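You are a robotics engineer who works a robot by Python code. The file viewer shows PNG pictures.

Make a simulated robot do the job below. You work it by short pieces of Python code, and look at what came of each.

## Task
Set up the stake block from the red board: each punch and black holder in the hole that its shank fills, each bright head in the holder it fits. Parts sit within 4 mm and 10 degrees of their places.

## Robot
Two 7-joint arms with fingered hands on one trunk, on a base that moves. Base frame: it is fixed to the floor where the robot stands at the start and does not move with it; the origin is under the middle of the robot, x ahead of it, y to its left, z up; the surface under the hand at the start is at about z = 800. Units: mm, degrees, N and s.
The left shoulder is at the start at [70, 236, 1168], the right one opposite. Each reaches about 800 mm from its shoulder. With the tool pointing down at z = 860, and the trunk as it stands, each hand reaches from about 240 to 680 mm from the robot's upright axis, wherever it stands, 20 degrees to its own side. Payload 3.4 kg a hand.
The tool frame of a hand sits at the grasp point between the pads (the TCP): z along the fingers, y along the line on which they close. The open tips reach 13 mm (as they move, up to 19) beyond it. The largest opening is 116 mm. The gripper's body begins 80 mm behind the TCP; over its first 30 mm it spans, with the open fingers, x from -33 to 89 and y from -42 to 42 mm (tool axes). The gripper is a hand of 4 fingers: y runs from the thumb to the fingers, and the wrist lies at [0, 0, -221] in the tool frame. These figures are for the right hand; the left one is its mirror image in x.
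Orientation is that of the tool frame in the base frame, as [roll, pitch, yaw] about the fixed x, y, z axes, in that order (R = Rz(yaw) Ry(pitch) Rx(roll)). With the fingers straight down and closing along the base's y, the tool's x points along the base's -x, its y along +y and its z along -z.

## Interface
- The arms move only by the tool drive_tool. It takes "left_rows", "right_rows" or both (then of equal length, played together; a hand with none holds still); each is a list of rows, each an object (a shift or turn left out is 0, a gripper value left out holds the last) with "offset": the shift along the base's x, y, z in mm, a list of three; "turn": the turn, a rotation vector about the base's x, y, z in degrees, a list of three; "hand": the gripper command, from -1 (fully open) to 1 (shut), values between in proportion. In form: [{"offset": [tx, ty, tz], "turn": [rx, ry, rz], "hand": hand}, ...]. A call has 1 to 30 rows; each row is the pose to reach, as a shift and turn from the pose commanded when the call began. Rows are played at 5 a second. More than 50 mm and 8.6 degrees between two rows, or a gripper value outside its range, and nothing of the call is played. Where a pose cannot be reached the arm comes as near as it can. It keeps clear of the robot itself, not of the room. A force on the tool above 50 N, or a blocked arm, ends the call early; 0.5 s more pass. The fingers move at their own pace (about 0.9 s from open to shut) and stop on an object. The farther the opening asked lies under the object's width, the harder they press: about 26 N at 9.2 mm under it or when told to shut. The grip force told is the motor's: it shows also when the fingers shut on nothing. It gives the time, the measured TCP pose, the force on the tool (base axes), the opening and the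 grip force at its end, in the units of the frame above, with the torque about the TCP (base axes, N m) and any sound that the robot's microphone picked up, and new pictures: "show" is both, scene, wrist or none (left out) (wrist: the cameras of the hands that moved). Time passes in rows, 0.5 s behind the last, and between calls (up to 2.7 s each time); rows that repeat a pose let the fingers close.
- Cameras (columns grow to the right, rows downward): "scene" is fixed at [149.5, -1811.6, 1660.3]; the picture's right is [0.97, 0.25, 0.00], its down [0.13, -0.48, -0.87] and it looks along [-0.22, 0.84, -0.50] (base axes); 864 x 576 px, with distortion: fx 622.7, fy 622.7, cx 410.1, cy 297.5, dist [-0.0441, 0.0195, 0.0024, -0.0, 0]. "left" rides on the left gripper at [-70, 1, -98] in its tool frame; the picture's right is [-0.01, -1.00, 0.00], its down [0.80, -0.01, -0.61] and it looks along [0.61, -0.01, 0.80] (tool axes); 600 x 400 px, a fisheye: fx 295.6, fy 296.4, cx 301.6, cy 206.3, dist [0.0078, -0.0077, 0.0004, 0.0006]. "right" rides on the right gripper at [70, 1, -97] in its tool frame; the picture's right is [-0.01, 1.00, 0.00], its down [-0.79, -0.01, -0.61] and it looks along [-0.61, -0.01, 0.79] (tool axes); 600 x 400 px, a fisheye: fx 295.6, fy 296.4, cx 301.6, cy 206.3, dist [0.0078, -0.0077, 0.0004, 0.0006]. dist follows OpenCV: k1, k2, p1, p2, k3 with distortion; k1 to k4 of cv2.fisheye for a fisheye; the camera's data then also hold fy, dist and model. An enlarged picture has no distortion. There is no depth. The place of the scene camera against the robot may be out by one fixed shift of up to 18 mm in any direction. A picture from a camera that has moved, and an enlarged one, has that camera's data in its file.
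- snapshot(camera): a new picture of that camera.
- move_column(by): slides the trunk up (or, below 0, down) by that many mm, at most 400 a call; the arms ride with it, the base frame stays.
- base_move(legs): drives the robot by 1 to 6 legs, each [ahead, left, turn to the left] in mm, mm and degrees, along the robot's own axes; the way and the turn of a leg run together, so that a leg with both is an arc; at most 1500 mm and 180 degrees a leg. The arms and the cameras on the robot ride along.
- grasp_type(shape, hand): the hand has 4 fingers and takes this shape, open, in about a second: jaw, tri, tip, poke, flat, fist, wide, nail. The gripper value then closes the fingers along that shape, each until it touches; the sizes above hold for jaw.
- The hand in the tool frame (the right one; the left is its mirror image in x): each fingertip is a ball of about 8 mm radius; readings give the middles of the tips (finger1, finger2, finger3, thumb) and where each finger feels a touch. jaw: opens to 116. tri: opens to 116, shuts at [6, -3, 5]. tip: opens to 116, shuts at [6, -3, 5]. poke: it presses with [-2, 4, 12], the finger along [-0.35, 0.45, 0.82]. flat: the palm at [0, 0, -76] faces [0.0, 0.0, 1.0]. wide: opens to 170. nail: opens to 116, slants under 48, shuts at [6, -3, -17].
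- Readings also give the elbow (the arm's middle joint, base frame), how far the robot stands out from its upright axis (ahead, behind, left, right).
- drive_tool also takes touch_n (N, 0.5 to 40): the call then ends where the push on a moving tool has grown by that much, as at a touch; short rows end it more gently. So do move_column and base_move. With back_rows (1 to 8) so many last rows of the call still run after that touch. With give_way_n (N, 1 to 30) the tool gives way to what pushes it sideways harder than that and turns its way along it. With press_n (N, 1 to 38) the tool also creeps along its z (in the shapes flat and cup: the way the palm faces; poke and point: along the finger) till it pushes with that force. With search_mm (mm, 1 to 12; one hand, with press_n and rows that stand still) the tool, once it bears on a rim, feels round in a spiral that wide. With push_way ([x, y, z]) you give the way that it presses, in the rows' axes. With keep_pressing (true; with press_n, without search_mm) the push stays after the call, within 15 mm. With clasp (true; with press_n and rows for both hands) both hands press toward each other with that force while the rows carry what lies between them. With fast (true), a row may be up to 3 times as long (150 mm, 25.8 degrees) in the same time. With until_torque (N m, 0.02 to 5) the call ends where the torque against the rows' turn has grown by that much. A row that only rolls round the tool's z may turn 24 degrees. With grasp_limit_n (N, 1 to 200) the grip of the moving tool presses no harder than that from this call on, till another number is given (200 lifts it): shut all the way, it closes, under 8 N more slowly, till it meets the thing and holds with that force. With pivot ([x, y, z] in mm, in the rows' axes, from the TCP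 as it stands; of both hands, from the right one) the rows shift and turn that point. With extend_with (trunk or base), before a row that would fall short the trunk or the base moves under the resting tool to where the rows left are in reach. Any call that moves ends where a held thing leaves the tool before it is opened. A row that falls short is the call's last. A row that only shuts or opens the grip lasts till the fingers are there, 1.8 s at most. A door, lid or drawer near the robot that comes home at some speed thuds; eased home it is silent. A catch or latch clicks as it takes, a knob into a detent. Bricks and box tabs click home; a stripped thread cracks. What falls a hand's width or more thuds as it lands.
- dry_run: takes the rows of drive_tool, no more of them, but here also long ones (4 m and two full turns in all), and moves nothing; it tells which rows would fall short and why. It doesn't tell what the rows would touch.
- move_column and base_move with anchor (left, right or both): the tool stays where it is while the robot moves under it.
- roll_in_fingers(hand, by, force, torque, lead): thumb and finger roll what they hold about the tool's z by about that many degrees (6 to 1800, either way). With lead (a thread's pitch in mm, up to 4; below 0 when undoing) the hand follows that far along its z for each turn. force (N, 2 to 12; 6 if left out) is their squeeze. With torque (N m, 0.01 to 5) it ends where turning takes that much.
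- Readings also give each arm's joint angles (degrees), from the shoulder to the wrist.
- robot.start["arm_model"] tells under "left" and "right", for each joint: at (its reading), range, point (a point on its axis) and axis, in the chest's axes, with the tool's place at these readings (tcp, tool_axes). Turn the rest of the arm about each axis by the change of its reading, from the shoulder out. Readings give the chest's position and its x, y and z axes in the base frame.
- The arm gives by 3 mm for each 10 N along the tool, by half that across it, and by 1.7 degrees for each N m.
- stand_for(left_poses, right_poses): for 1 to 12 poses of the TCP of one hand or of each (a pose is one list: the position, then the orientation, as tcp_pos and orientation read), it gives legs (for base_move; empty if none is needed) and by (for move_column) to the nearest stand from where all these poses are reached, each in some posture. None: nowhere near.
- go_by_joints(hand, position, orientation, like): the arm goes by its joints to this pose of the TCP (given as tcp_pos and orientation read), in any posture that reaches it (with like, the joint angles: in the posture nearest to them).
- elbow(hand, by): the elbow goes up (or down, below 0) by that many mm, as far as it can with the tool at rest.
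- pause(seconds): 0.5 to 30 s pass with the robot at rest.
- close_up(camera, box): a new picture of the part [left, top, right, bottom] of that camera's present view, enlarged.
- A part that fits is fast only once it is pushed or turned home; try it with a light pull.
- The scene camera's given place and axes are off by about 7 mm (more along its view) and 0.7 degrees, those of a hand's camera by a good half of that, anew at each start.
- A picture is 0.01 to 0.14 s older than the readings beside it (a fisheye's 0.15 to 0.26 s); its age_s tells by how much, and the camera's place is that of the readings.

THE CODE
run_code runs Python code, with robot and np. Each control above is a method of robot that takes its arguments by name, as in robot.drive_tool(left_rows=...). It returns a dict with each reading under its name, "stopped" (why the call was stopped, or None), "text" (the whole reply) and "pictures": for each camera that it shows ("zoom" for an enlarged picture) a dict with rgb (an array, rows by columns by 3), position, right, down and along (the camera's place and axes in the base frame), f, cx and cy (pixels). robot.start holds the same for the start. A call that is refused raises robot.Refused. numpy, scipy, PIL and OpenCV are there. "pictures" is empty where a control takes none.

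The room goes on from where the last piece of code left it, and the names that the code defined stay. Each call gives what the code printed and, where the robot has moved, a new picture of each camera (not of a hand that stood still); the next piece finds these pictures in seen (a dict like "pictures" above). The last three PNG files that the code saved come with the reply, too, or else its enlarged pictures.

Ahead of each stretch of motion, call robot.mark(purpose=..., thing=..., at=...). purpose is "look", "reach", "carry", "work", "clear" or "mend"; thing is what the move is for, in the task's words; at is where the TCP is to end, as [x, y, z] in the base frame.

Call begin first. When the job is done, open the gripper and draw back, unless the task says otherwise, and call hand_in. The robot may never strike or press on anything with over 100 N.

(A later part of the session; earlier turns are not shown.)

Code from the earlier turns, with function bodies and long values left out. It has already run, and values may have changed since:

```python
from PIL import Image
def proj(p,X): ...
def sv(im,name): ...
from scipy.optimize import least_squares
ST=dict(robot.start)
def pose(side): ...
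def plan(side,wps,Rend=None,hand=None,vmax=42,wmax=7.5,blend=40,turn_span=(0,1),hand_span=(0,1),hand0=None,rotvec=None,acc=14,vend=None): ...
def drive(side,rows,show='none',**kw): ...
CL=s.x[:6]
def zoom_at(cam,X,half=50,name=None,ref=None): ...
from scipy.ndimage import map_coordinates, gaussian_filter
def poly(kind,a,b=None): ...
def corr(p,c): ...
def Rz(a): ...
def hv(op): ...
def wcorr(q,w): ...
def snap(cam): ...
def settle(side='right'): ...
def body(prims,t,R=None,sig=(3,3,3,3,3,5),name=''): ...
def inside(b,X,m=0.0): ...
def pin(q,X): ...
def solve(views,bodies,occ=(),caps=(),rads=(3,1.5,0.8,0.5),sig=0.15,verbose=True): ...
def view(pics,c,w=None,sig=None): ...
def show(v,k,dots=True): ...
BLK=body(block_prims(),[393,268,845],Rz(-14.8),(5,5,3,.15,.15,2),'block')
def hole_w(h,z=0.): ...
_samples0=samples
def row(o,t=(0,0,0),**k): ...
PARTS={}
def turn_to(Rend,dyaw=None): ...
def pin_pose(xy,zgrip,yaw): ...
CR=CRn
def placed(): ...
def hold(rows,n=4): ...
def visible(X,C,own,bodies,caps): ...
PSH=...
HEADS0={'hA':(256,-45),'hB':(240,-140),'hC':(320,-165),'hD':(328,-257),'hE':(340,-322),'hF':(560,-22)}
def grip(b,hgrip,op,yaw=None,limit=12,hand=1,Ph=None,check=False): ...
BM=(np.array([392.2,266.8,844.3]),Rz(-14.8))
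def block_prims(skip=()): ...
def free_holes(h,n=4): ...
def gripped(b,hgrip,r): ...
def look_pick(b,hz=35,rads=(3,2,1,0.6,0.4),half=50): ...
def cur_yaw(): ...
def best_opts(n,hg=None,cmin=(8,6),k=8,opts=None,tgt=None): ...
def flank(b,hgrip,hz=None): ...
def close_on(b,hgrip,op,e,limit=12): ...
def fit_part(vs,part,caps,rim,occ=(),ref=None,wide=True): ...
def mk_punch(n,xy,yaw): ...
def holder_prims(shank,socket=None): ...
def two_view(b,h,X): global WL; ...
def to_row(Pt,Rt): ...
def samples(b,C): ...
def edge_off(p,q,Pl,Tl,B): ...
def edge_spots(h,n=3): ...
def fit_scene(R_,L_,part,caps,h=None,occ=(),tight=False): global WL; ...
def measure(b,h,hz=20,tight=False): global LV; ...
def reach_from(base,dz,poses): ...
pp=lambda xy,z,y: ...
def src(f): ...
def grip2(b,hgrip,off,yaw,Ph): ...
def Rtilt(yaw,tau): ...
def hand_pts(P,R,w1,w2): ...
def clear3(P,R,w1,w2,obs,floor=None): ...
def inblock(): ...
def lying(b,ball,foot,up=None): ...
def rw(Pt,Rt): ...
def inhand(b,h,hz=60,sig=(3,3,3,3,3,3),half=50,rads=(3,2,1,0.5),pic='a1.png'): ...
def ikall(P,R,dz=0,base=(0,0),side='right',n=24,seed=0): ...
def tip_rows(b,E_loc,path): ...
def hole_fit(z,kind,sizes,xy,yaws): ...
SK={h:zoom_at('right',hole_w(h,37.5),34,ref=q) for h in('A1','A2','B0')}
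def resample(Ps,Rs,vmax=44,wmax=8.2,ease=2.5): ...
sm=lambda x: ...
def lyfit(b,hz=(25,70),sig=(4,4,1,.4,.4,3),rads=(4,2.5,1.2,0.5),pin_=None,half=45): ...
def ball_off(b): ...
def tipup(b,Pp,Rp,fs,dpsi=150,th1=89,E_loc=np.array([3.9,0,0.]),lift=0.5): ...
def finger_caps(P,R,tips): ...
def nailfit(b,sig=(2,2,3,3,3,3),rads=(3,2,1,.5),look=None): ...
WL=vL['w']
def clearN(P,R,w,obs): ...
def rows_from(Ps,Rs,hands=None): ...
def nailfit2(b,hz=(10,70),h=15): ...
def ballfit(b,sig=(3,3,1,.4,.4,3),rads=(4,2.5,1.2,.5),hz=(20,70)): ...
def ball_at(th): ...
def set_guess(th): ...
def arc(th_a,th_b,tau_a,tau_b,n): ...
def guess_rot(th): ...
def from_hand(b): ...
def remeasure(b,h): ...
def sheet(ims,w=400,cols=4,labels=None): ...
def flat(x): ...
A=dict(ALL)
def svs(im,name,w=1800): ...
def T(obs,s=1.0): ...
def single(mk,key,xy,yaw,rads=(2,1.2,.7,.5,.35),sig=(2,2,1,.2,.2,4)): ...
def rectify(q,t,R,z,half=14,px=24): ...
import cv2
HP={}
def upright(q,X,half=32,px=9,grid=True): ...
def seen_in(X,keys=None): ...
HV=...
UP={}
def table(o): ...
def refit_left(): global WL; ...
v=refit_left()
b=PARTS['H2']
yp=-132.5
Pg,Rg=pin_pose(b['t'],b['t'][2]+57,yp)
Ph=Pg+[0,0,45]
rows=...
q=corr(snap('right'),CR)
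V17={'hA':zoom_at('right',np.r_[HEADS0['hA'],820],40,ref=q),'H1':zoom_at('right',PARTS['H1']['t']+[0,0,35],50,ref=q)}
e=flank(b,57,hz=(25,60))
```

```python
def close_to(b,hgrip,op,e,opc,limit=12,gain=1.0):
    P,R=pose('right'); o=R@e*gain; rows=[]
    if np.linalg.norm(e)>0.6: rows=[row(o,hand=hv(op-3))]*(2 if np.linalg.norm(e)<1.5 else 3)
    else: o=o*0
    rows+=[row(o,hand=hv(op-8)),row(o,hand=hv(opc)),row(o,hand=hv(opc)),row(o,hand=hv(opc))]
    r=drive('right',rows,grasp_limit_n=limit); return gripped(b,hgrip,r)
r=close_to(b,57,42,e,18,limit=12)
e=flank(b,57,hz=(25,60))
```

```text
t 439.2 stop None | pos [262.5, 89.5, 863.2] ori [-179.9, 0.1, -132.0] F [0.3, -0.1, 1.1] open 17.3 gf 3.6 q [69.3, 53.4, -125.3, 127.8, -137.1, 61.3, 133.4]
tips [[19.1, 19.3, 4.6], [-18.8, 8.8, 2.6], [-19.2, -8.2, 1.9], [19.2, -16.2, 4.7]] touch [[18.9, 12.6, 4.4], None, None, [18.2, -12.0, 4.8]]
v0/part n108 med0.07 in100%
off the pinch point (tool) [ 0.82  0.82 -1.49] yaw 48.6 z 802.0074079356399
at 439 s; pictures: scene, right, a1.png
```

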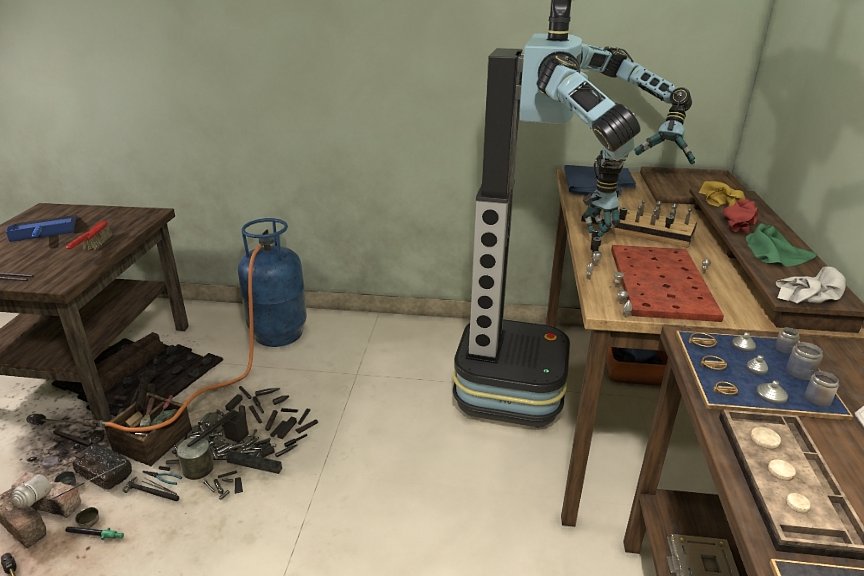

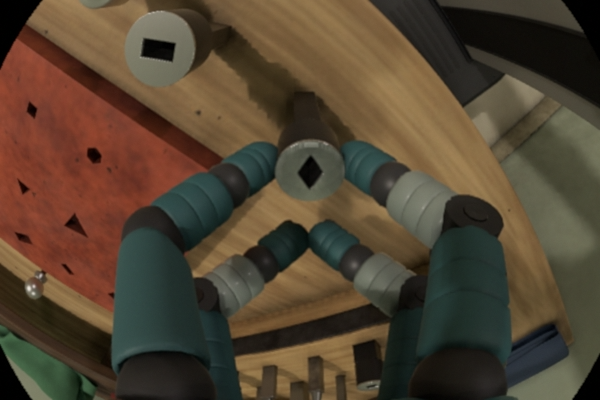

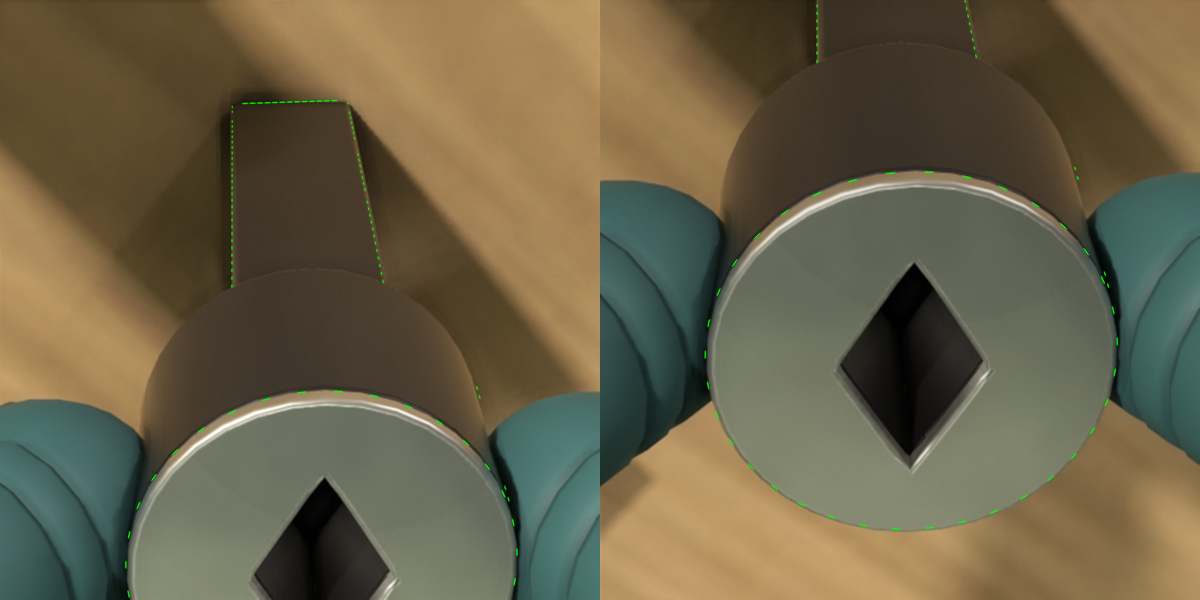

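```python
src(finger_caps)
for n_ in ('P1','P3','P4','P5','P2','P6','P7','P8'): print(n_,PARTS[n_]['D'],PARTS[n_]['zc'],PARTS[n_]['prims'][0][:1],PSH[n_])
p=corr(snap('right'),CR); P,R=pose('right'); im=np.array(Image.fromarray(p['rgb']).resize((1200,800)))
for a_,b_,r_ in finger_caps(P,R,ST['right_fingertips']):
    for s in (0,.5,1):
        X=a_+(b_-a_)*s; uv=proj(p,X); d_=np.linalg.norm(X-p['position']); cv2.circle(im,(int(uv[0]*2),int(uv[1]*2)),int(2*296*np.arcsin(min(1,r_/d_))),(255,255,0),1)
    print(np.round(R.T@(a_-P),1),np.round(R.T@(b_-P),1),r_)
sv(im,'a1.png')
z=zoom_at('left',P+[0,0,30],45,ref=wcorr(corr(snap('left'),CL),WL)); sv(z['rgb'][::-1,::-1].copy(),'a2.png')
```

```text
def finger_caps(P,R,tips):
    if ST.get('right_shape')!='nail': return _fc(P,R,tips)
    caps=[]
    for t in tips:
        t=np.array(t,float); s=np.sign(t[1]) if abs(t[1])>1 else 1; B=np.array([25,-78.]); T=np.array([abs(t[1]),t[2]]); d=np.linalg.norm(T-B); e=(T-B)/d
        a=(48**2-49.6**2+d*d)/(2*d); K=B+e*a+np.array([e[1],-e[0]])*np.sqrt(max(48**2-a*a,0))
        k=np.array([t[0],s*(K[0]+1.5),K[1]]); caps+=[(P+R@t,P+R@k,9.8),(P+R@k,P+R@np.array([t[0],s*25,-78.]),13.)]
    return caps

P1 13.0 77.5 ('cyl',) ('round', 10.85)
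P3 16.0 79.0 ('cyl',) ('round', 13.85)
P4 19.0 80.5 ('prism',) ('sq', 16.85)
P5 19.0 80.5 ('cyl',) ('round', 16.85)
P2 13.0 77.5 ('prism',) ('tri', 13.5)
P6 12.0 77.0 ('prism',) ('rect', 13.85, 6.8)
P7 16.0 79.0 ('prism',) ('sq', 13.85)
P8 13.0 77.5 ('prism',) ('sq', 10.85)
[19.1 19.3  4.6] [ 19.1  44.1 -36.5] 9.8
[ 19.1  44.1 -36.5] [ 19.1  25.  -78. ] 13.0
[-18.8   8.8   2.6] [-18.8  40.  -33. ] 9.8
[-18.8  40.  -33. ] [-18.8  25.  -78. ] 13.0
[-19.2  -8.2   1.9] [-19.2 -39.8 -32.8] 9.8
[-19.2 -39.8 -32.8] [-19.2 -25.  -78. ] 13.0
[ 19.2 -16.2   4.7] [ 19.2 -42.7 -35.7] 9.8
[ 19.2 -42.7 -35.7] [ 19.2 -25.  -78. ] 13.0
at 439 s; pictures: a1.png, a2.png
```

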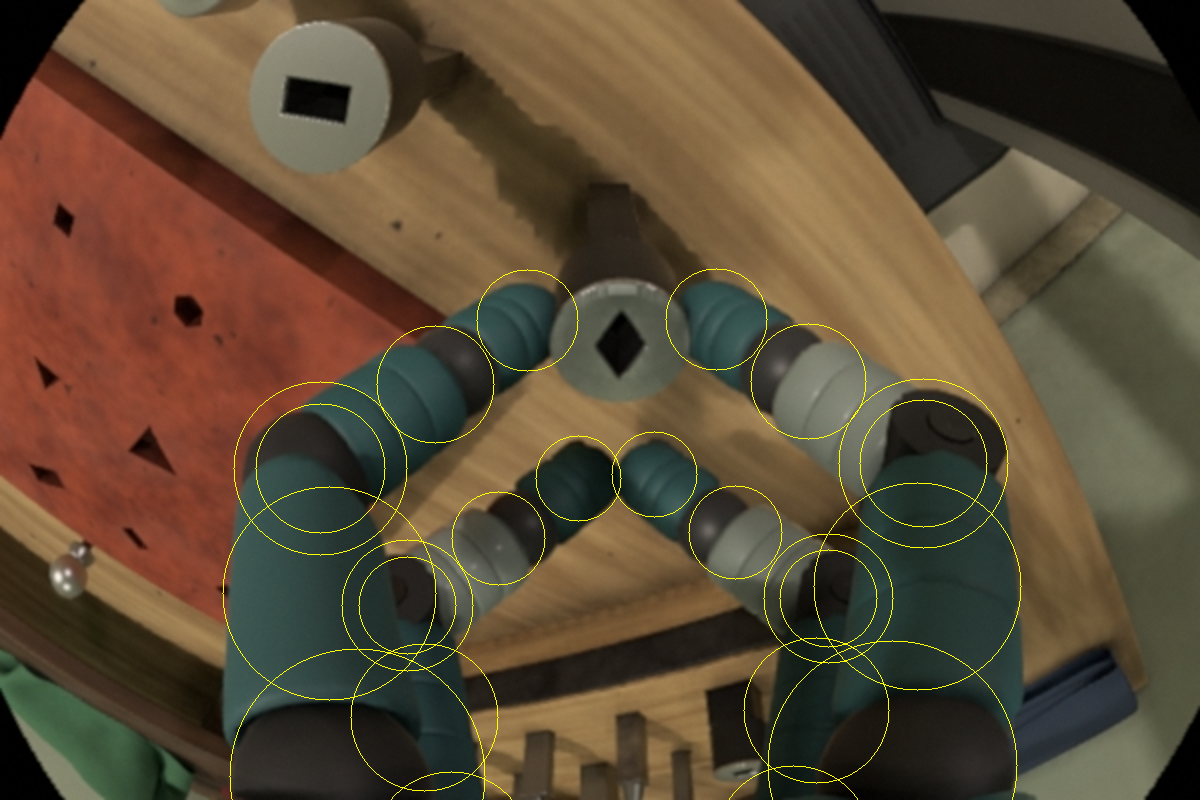

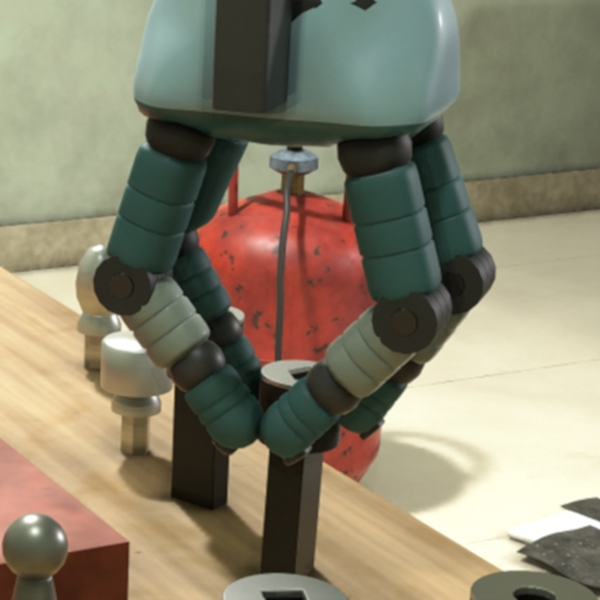

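```python
if '_samples00' not in globals(): _samples00=_samples0; _inside0=inside
def rev_samples(pf,c,step=1.0,idx=False):
    pf=np.asarray(pf,float); D=np.diff(pf,axis=0); L=np.linalg.norm(D,axis=1); N=np.c_[D[:,1],-D[:,0]]/L[:,None]
    rho=np.hypot(c[0],c[1]); p0=np.arctan2(c[1],c[0]); Ps,Ts,I=[],[],[]
    g=lambda i,ph,r,z:N[i,0]*(rho*np.cos(ph-p0)-r)+N[i,1]*(c[2]-z)
    for i in range(len(D)):
        if abs(N[i,0])<1e-3: continue
        k=(N[i,0]*pf[i,0]-N[i,1]*(c[2]-pf[i,1]))/(N[i,0]*rho)
        if abs(k)<1:
            n=max(1,int(L[i]/step)); t=(np.arange(n)+.5)/n
            for s in(-1,1):
                ph=p0+s*np.arccos(k); e=np.array([np.cos(ph),np.sin(ph)]); rz=pf[i]+t[:,None]*D[i]
                Ps.append(np.c_[rz[:,:1]*e,rz[:,1]]); Ts.append(np.tile(np.r_[D[i,0]*e,D[i,1]]/L[i],(n,1))); I+=[(i,tt,ph) for tt in t]
    for i in range(1,len(pf)-1):
        r,z=pf[i]
        if r<0.5 or D[i-1,0]*D[i,1]-D[i-1,1]*D[i,0]<=0: continue
        n=max(8,int(2*np.pi*r/step/2)*2); ph=p0+(np.arange(n)+.5)*2*np.pi/n; k=g(i-1,ph,r,z)*g(i,ph,r,z)<0; ph=ph[k]
        Ps.append(np.c_[r*np.cos(ph),r*np.sin(ph),np.full(len(ph),z)]); Ts.append(np.c_[-np.sin(ph),np.cos(ph),0*ph]); I+=[(i,0.,p) for p in ph]
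    return (np.vstack(Ps),np.vstack(Ts),np.array(I)) if idx else (np.vstack(Ps),np.vstack(Ts))
def _samples0(b,C):
    P,T_,pol=_samples00(b,C); c=(C-b['t'])@b['R']
    for pr in b['prims']:
        if pr[0]=='rev': p,t=rev_samples(pr[1],c); P=np.vstack([P,p]); T_=np.vstack([T_,t]); pol=np.r_[pol,np.zeros(len(p))]
    return P,T_,pol
def inside(b,X,m=0.0):
    o=_inside0(b,X,m)
    for pr in b['prims']:
        if pr[0]=='rev':
            L=(X-b['t'])@b['R']; pf=np.asarray(pr[1]); zz=pf[:,1]+np.arange(len(pf))*1e-4; r=np.hypot(L[...,0],L[...,1])
            f=lambda z:np.interp(z,zz,pf[:,0],left=-9,right=-9)
            rr=np.maximum(np.maximum(f(L[...,2]-m),f(L[...,2]+m)),f(L[...,2])) if m>0 else np.minimum(f(L[...,2]-m),f(L[...,2]+m))
            o|=r<rr+m
    return o
COL=lambda rn,zn:[(0,15.5),(8.9,15.5),(8.9,18.3),(rn,zn)]
def ell(r,zc,h,angs): return [(r*np.cos(np.radians(a)),zc+h*np.sin(np.radians(a))) for a in angs]
PROF={'hA':COL(6,24)+[(13.1,24.2),(13.1,40.6),(12,41.8),(6.5,42.7),(0,43)],
      'hB':COL(6.3,24)+[(8.7,29),(10,37),(8.7,45),(5,51),(0,53.3)],
      'hC':COL(6,24)+[(14,38.5),(14,40.4),(13.6,40.8),(0,40.8)],
      'hD':COL(6,24)+[(12,24.3),(14.9,27),(14.9,29.5),(12.8,34),(7.5,37.3),(0,38.5)],
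      'hE':COL(6,24)+[(11.9,24.2),(11.9,28.5),(1.9,50.5),(1.1,51.8),(0,52.2)],
      'hF':COL(6,24)+ell(11.9,34.5,11.9,[-50,-35,-20,-5,10,25,40,55,70,90])}
SHK={'hA':('hex',9.2),'hB':('rect',10.8,5.2),'hC':('tri',11.6),'hD':('sq',7.2),'hE':('dia',12.4,7.6),'hF':('circ',7.3)}
def mk_head(n,xy,yaw,z=800.,prof=None):
    pf=np.array(PROF[n] if prof is None else prof,float); s=SHK[n]
    sh=('cyl',s[1],0.,pf[0,1],1) if s[0]=='circ' else ('prism',poly(*s),0.,pf[0,1])
    b=body([sh,('rev',pf)],[xy[0],xy[1],z],Rz(yaw),(3,3,1.0,.2,.2,8 if s[0]!='circ' else .01),'part'); b['id']=n; b['rmax']=pf[:,0].max(); b['top']=pf[-1,1]; b['zc']=32.; return b
def overlay(b,q,im=None,col=(0,255,0),occ=(),caps=(),s=1):
    im=q['rgb'].copy() if im is None else im; C=q['position']; Pl,Tl,_=samples(b,C); X=Pl@b['R'].T+b['t']; k=visible(X,C,b,[b]+list(occ),caps)
    for uv in pin(q,X[k]): 
        x,y=int(round(uv[0])),int(round(uv[1]))
        if 0<=x<im.shape[1]-s and 0<=y<im.shape[0]-s: im[y:y+s,x:x+s]=col
    return im
for k,q in UP.items(): q['_R']=np.stack([q['right'],q['down'],q['along']],1)
HB={n:mk_head(n,HP[n][0][:2],0,799.3) for n in PROF}
svs(np.vstack([np.hstack([overlay(HB[n_],UP[n_,k],s=2) for k in HV[n_]]) for n_ in ('hA','hB','hC')]),'b1.png')
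svs(np.vstack([np.hstack([overlay(HB[n_],UP[n_,k],s=2) for k in HV[n_]]) for n_ in ('hD','hE','hF')]),'b2.png')
```

```text
at 439 s; pictures: b1.png, b2.png
```

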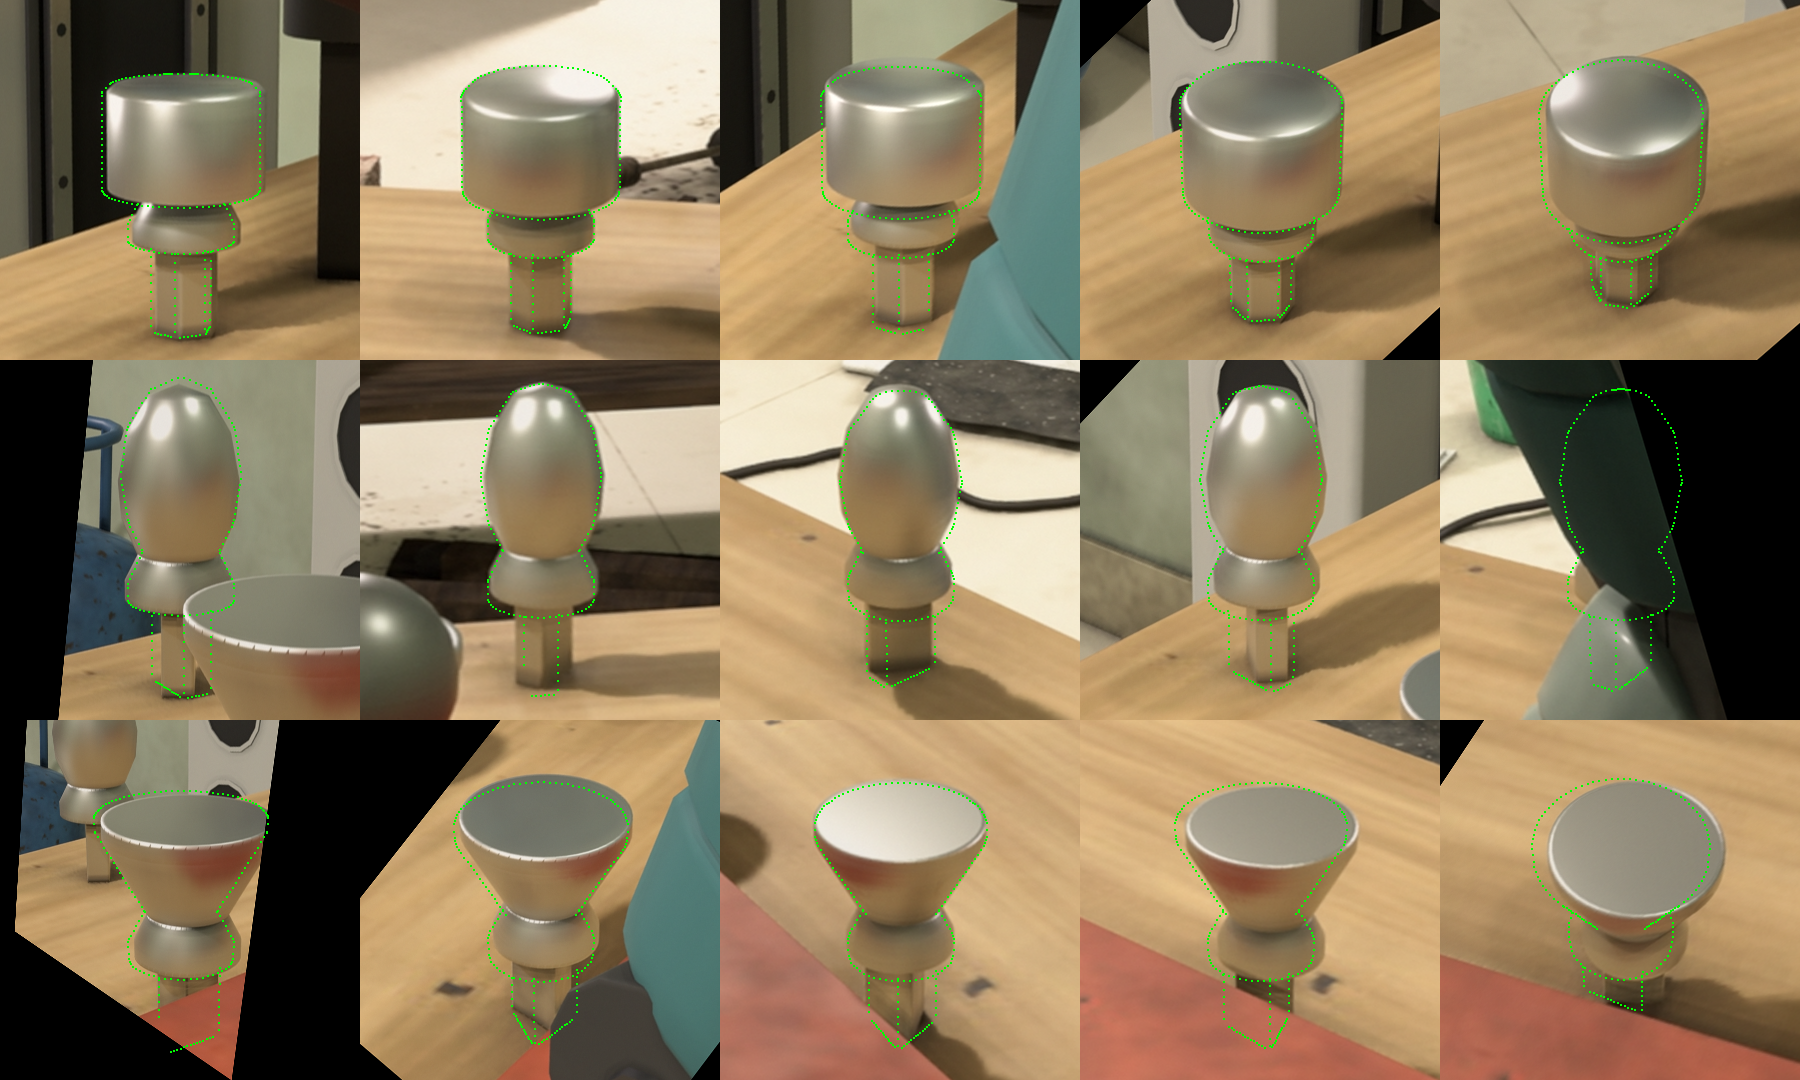

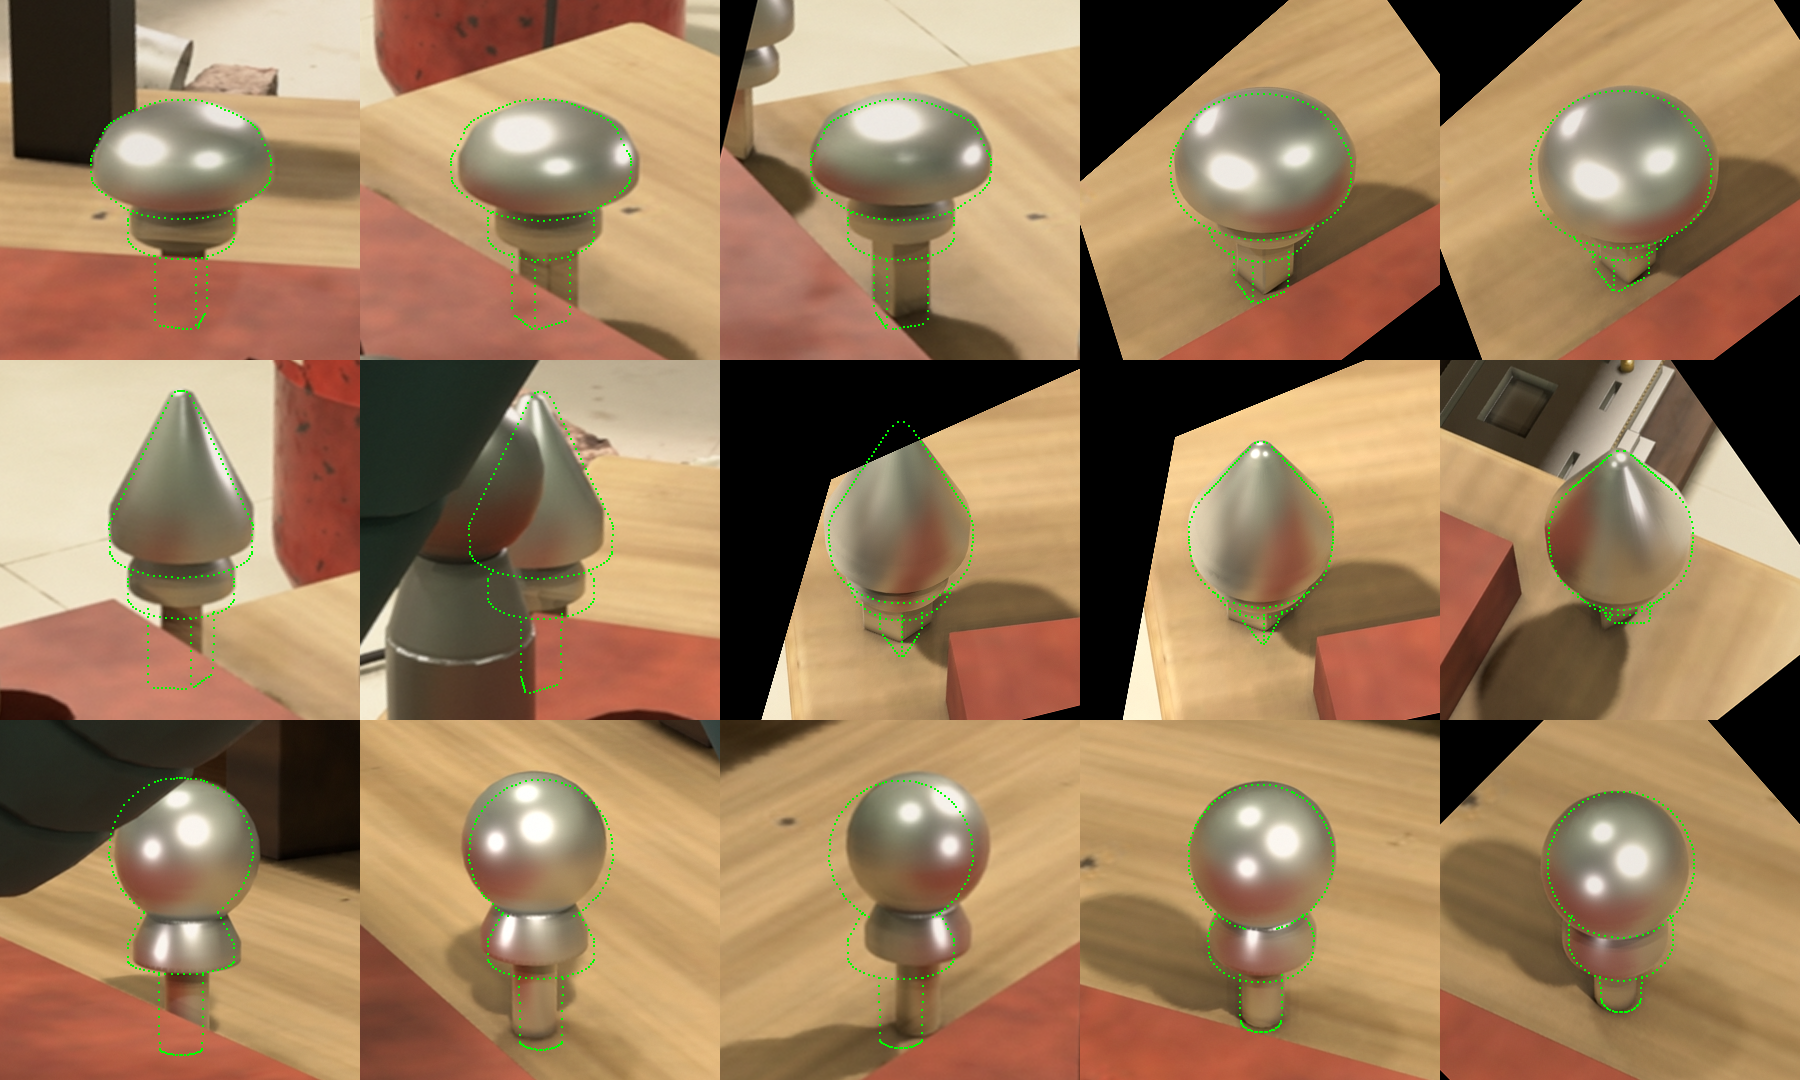

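```python
PROF['hD']=COL(6,24)+[(12,24.5),(14.9,27.5),(14.9,30),(12.3,34),(7.5,37),(0,38.3)]
PROF['hE']=COL(6,24)+[(11.9,24.6),(11.9,30),(1.9,50.3),(1.1,51.3),(0,51.7)]
HV2={'hA':['V14.1','V4.4','V12.1','V15.0','V13.0','V16.0'],'hB':['V14.2','V5.5','V9.2','V11.2','V7.1','V13.1'],'hC':['V14.2','V12.0','V9.1','V8.1','V13.1','V7.1'],
    'hD':['V5.6','V8.2','V9.1','V11.1','V10.1','V2.2'],'hE':['V8.2','V5.3','V11.0','V10.0','V6.0'],'hF':['V14.3','V11.3','V7.2','V16.3','V13.2','V5.4']}
def upv(q,X,half=30,px=9):
    u_=upright(q,X,half,px); u_['_R']=np.stack([u_['right'],u_['down'],u_['along']],1); return u_
UP={(n_,k):upv(corr(A[k],CR),np.r_[HP[n_][0][:2],825]) for n_,ks in HV2.items() for k in ks}
def gradmag(q):
    if '_gx' not in q:
        g=[gaussian_filter(q['rgb'][...,k].astype(np.float32),1.5) for k in range(3)]; q['_gx']=np.stack([np.gradient(x,axis=1) for x in g],-1); q['_gy']=np.stack([np.gradient(x,axis=0) for x in g],-1)
    return q['_gx'],q['_gy']
def edge_score(b,q,shifts,only=None,occ=(),caps=(),cap=6.):
    C=q['position']; Pl,Tl,_=samples(b,C)
    if only is not None: k=only(Pl); Pl,Tl=Pl[k],Tl[k]
    X=Pl@b['R'].T+b['t']; k=visible(X,C,b,[b]+list(occ),caps); X=X[k]; T_=Tl[k]@b['R'].T
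    uv=pin(q,X); t=pin(q,X+.05*T_)-uv; t/=np.linalg.norm(t,axis=1,keepdims=True)+1e-9; gx,gy=gradmag(q); H,W=gx.shape[:2]
    xy=np.round(uv[None]+np.asarray(shifts)[:,None]).astype(int); ok=(xy[...,0]>=0)&(xy[...,0]<W)&(xy[...,1]>=0)&(xy[...,1]<H); x=np.clip(xy[...,0],0,W-1); y=np.clip(xy[...,1],0,H-1)
    m=np.linalg.norm(gx[y,x]*(-t[:,1])[None,:,None]+gy[y,x]*t[:,0][None,:,None],axis=-1)
    return (np.sqrt(np.minimum(m,cap))*ok).sum(1)
def shape_pts(x,n,nprof,I,J):
    pf=x[3:3+2*nprof].reshape(-1,2); s=SHK[n]; V_=poly(s[0],*x[1:len(s)])
    i=I[:,0].astype(int); rz=pf[i]+I[:,1:2]*(pf[np.minimum(i+1,nprof-1)]-pf[i]); P1=np.c_[rz[:,0]*np.cos(I[:,2]),rz[:,0]*np.sin(I[:,2]),rz[:,1]]
    if len(J): j=J[:,0].astype(int); xy=V_[j]+J[:,1:2]*(V_[(j+1)%len(V_)]-V_[j]); P2=np.c_[xy,J[:,2]*pf[0,1]]@Rz(x[0]).T
    else: P2=np.zeros((0,3))
    return np.vstack([P1,P2])
def fit_shape(n,yaws):
    keys=HV2[n]; t0=np.r_[HP[n][0][:2],799.5]; hb=mk_head(n,t0[:2],0,t0[2]); G=np.array([(a,c) for a in range(-27,28,1) for c in range(-27,28,1)])
    sh={k:G[edge_score(hb,UP[n,k],G,only=lambda P:P[:,2]>15.4).argmax()].astype(float) for k in keys}
    G2=np.array([(a,c) for a in(-1,0,1) for c in(-3,0,3)]); sc=[]
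    for yw in yaws:
        hb['R']=Rz(yw); sc.append(sum(edge_score(hb,UP[n,k],G2+sh[k],only=lambda P:P[:,2]<15.4).max() for k in keys))
    yaw=yaws[int(np.argmax(sc))]
    pf0=np.array(PROF[n],float); npf=len(pf0); x0=np.r_[yaw,(list(SHK[n][1:])+[0])[:2],pf0.ravel(),np.ravel([sh[k] for k in keys])]; x=x0.copy()
    sg=np.r_[6,1,1,np.where(pf0==0,1e-3,0.5).ravel(),np.full(2*len(keys),10.)]; sg[3+1]=sg[3+3]=1.0
    for rad in (1.2,0.9,0.6,0.5,0.4):
        pf=x[3:3+2*npf].reshape(-1,2); s=SHK[n]; V_=poly(s[0],*x[1:len(s)]); M=[]
        hb=body([('prism',V_@Rz(x[0])[:2,:2].T,0.,pf[0,1]),('rev',pf)],t0,name='part')
        for vi,k in enumerate(keys):
            q=dict(UP[n,k]); d=x[3+2*npf+2*vi:5+2*npf+2*vi]; q['cx']+=d[0]; q['cy']+=d[1]; c=q['position']-t0
            P1,T1,I=rev_samples(pf,c,0.7,True); cl=c@Rz(x[0]); E=np.roll(V_,-1,0)-V_; N=np.c_[E[:,1],-E[:,0]]/np.linalg.norm(E,axis=1,keepdims=True); cs=N@cl[:2]/np.hypot(*cl[:2]); J=[];T2=[]
            for j in range(len(V_)):
                if (cs[j]>0)!=(cs[j-1]>0) or (len(V_)<7 and min(cs[j],cs[j-1])>.2): J+=[(j,0,zf) for zf in np.linspace(.05,.95,18)]; T2+=[(0,0,1.)]*18
                if cs[j]>.15: m_=max(1,int(np.linalg.norm(E[j])/.7)); J+=[(j,(i+.5)/m_,0) for i in range(m_)]; T2+=[Rz(x[0])@np.r_[E[j]/np.linalg.norm(E[j]),0]]*m_
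            J=np.array(J); X=shape_pts(x,n,npf,I,J)+t0; TT=np.vstack([T1,T2]); vis=visible(X,q['position'],hb,[hb],())
            uv=pin(q,X); t=pin(q,X+.05*TT)-uv; t/=np.linalg.norm(t,axis=1,keepdims=True); nn=np.c_[-t[:,1],t[:,0]]; ss=np.arange(-rad*9-1,rad*9+1.01,.5)
            xy=uv[:,None]+nn[:,None]*ss[None,:,None]; gx,gy=gradmag(UP[n,k])
            mag=np.linalg.norm(np.stack([map_coordinates(gx[...,c_],[xy[...,1],xy[...,0]],order=1)*nn[:,:1]+map_coordinates(gy[...,c_],[xy[...,1],xy[...,0]],order=1)*nn[:,1:] for c_ in range(3)],-1),axis=-1)
            kk=(mag*np.exp(-.5*(ss/(rad*9))**2)).argmax(1); ok=vis&(kk>0)&(kk<len(ss)-1)&(mag[np.arange(len(kk)),kk]>1.2)
            M.append((k,I,J,ok,uv+nn*ss[kk][:,None],nn))
        def raw(x): return np.concatenate([(((pin(UP[n,k],shape_pts(x,n,npf,I,J)+t0)+x[3+2*npf+2*vi:5+2*npf+2*vi])-u_)*nn).sum(1)[ok]/9 for vi,(k,I,J,ok,u_,nn) in enumerate(M)])
        def res(x): e=raw(x)/max(.12,rad/5); return np.r_[np.sign(e)*np.sqrt(2*np.log1p(e*e/2)),(x-x0)/sg,(x[4]-x[6])/.01,(x[5]-x[7])/.01]
        x=least_squares(res,x,x_scale='jac',max_nfev=15).x
    pf=x[3:3+2*npf].reshape(-1,2).copy(); pf[[0,-1],0]=0; e=raw(x)
    print(n,'yaw',round(x[0],1),'shank',x[1:len(SHK[n])].round(2),'med',np.median(np.abs(e)).round(3),'prof',pf.round(1).tolist())
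    hb=body([('prism',poly(SHK[n][0],*x[1:len(SHK[n])]),0.,pf[0,1]),('rev',pf)],t0,Rz(x[0]),name='part'); ims=[]
    for vi,k in enumerate(keys):
        q=dict(UP[n,k]); q['cx']+=x[3+2*npf+2*vi]; q['cy']+=x[4+2*npf+2*vi]; ims.append(overlay(hb,q,s=2)[:,90:450])
    while len(ims)<6: ims.append(np.zeros_like(ims[0]))
    return dict(yaw=x[0],shank=x[1:len(SHK[n])],pf=pf,im=np.hstack(ims),sc=np.round(sc))
FS={}
for n_,ys in (('hA',np.arange(0,60,4.)),('hB',np.arange(0,180,5.)),('hC',np.arange(0,120,5.)),('hD',np.arange(0,90,5.)),('hE',np.arange(0,180,5.)),('hF',[0.])): FS[n_]=fit_shape(n_,ys)
for i,(a_,c_) in enumerate((('hA','hB'),('hC','hD'),('hE','hF'))): svs(np.vstack([FS[a_]['im'],FS[c_]['im']]),'b%d.png'%(i+1),1950)
```

```text
hA yaw 59.0 shank [9.56] med 0.047 prof [[0.0, 16.1], [9.1, 16.1], [9.1, 19.0], [6.5, 24.2], [13.1, 25.2], [13.1, 41.3], [12.1, 42.4], [6.7, 43.4], [0.0, 43.0]]
hB yaw 147.9 shank [10.58  5.23] med 0.048 prof [[0.0, 16.2], [9.0, 16.2], [9.0, 19.1], [6.8, 23.8], [9.4, 30.1], [10.0, 36.2], [8.5, 44.4], [5.0, 50.3], [0.0, 52.3]]
hC yaw 23.0 shank [10.61] med 0.05 prof [[0.0, 15.8], [9.0, 15.8], [9.0, 18.5], [6.8, 23.5], [14.0, 36.9], [13.7, 40.0], [13.7, 40.0], [0.0, 40.8]]
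hD yaw 11.8 shank [7.11] med 0.042 prof [[0.0, 15.7], [9.0, 15.7], [9.0, 18.5], [6.0, 24.0], [12.6, 24.6], [14.9, 25.8], [14.9, 28.7], [13.0, 32.8], [8.1, 35.8], [0.0, 38.3]]
hE yaw 98.5 shank [12.22  8.28] med 0.04 prof [[0.0, 16.1], [9.0, 16.1], [9.0, 19.0], [6.0, 24.0], [11.9, 25.1], [12.0, 30.1], [2.2, 49.8], [0.6, 50.7], [0.0, 51.5]]
hF yaw -4.5 shank [7.41] med 0.042 prof [[0.0, 16.3], [9.0, 16.3], [9.0, 19.2], [6.5, 24.5], [8.3, 25.7], [10.2, 28.0], [11.5, 30.8], [12.0, 33.7], [11.8, 36.6], [11.0, 39.2], [9.4, 41.9], [7.6, 43.8], [4.1, 45.7], [0.0, 46.7]]
at 439 s; pictures: b1.png, b2.png, b3.png
```

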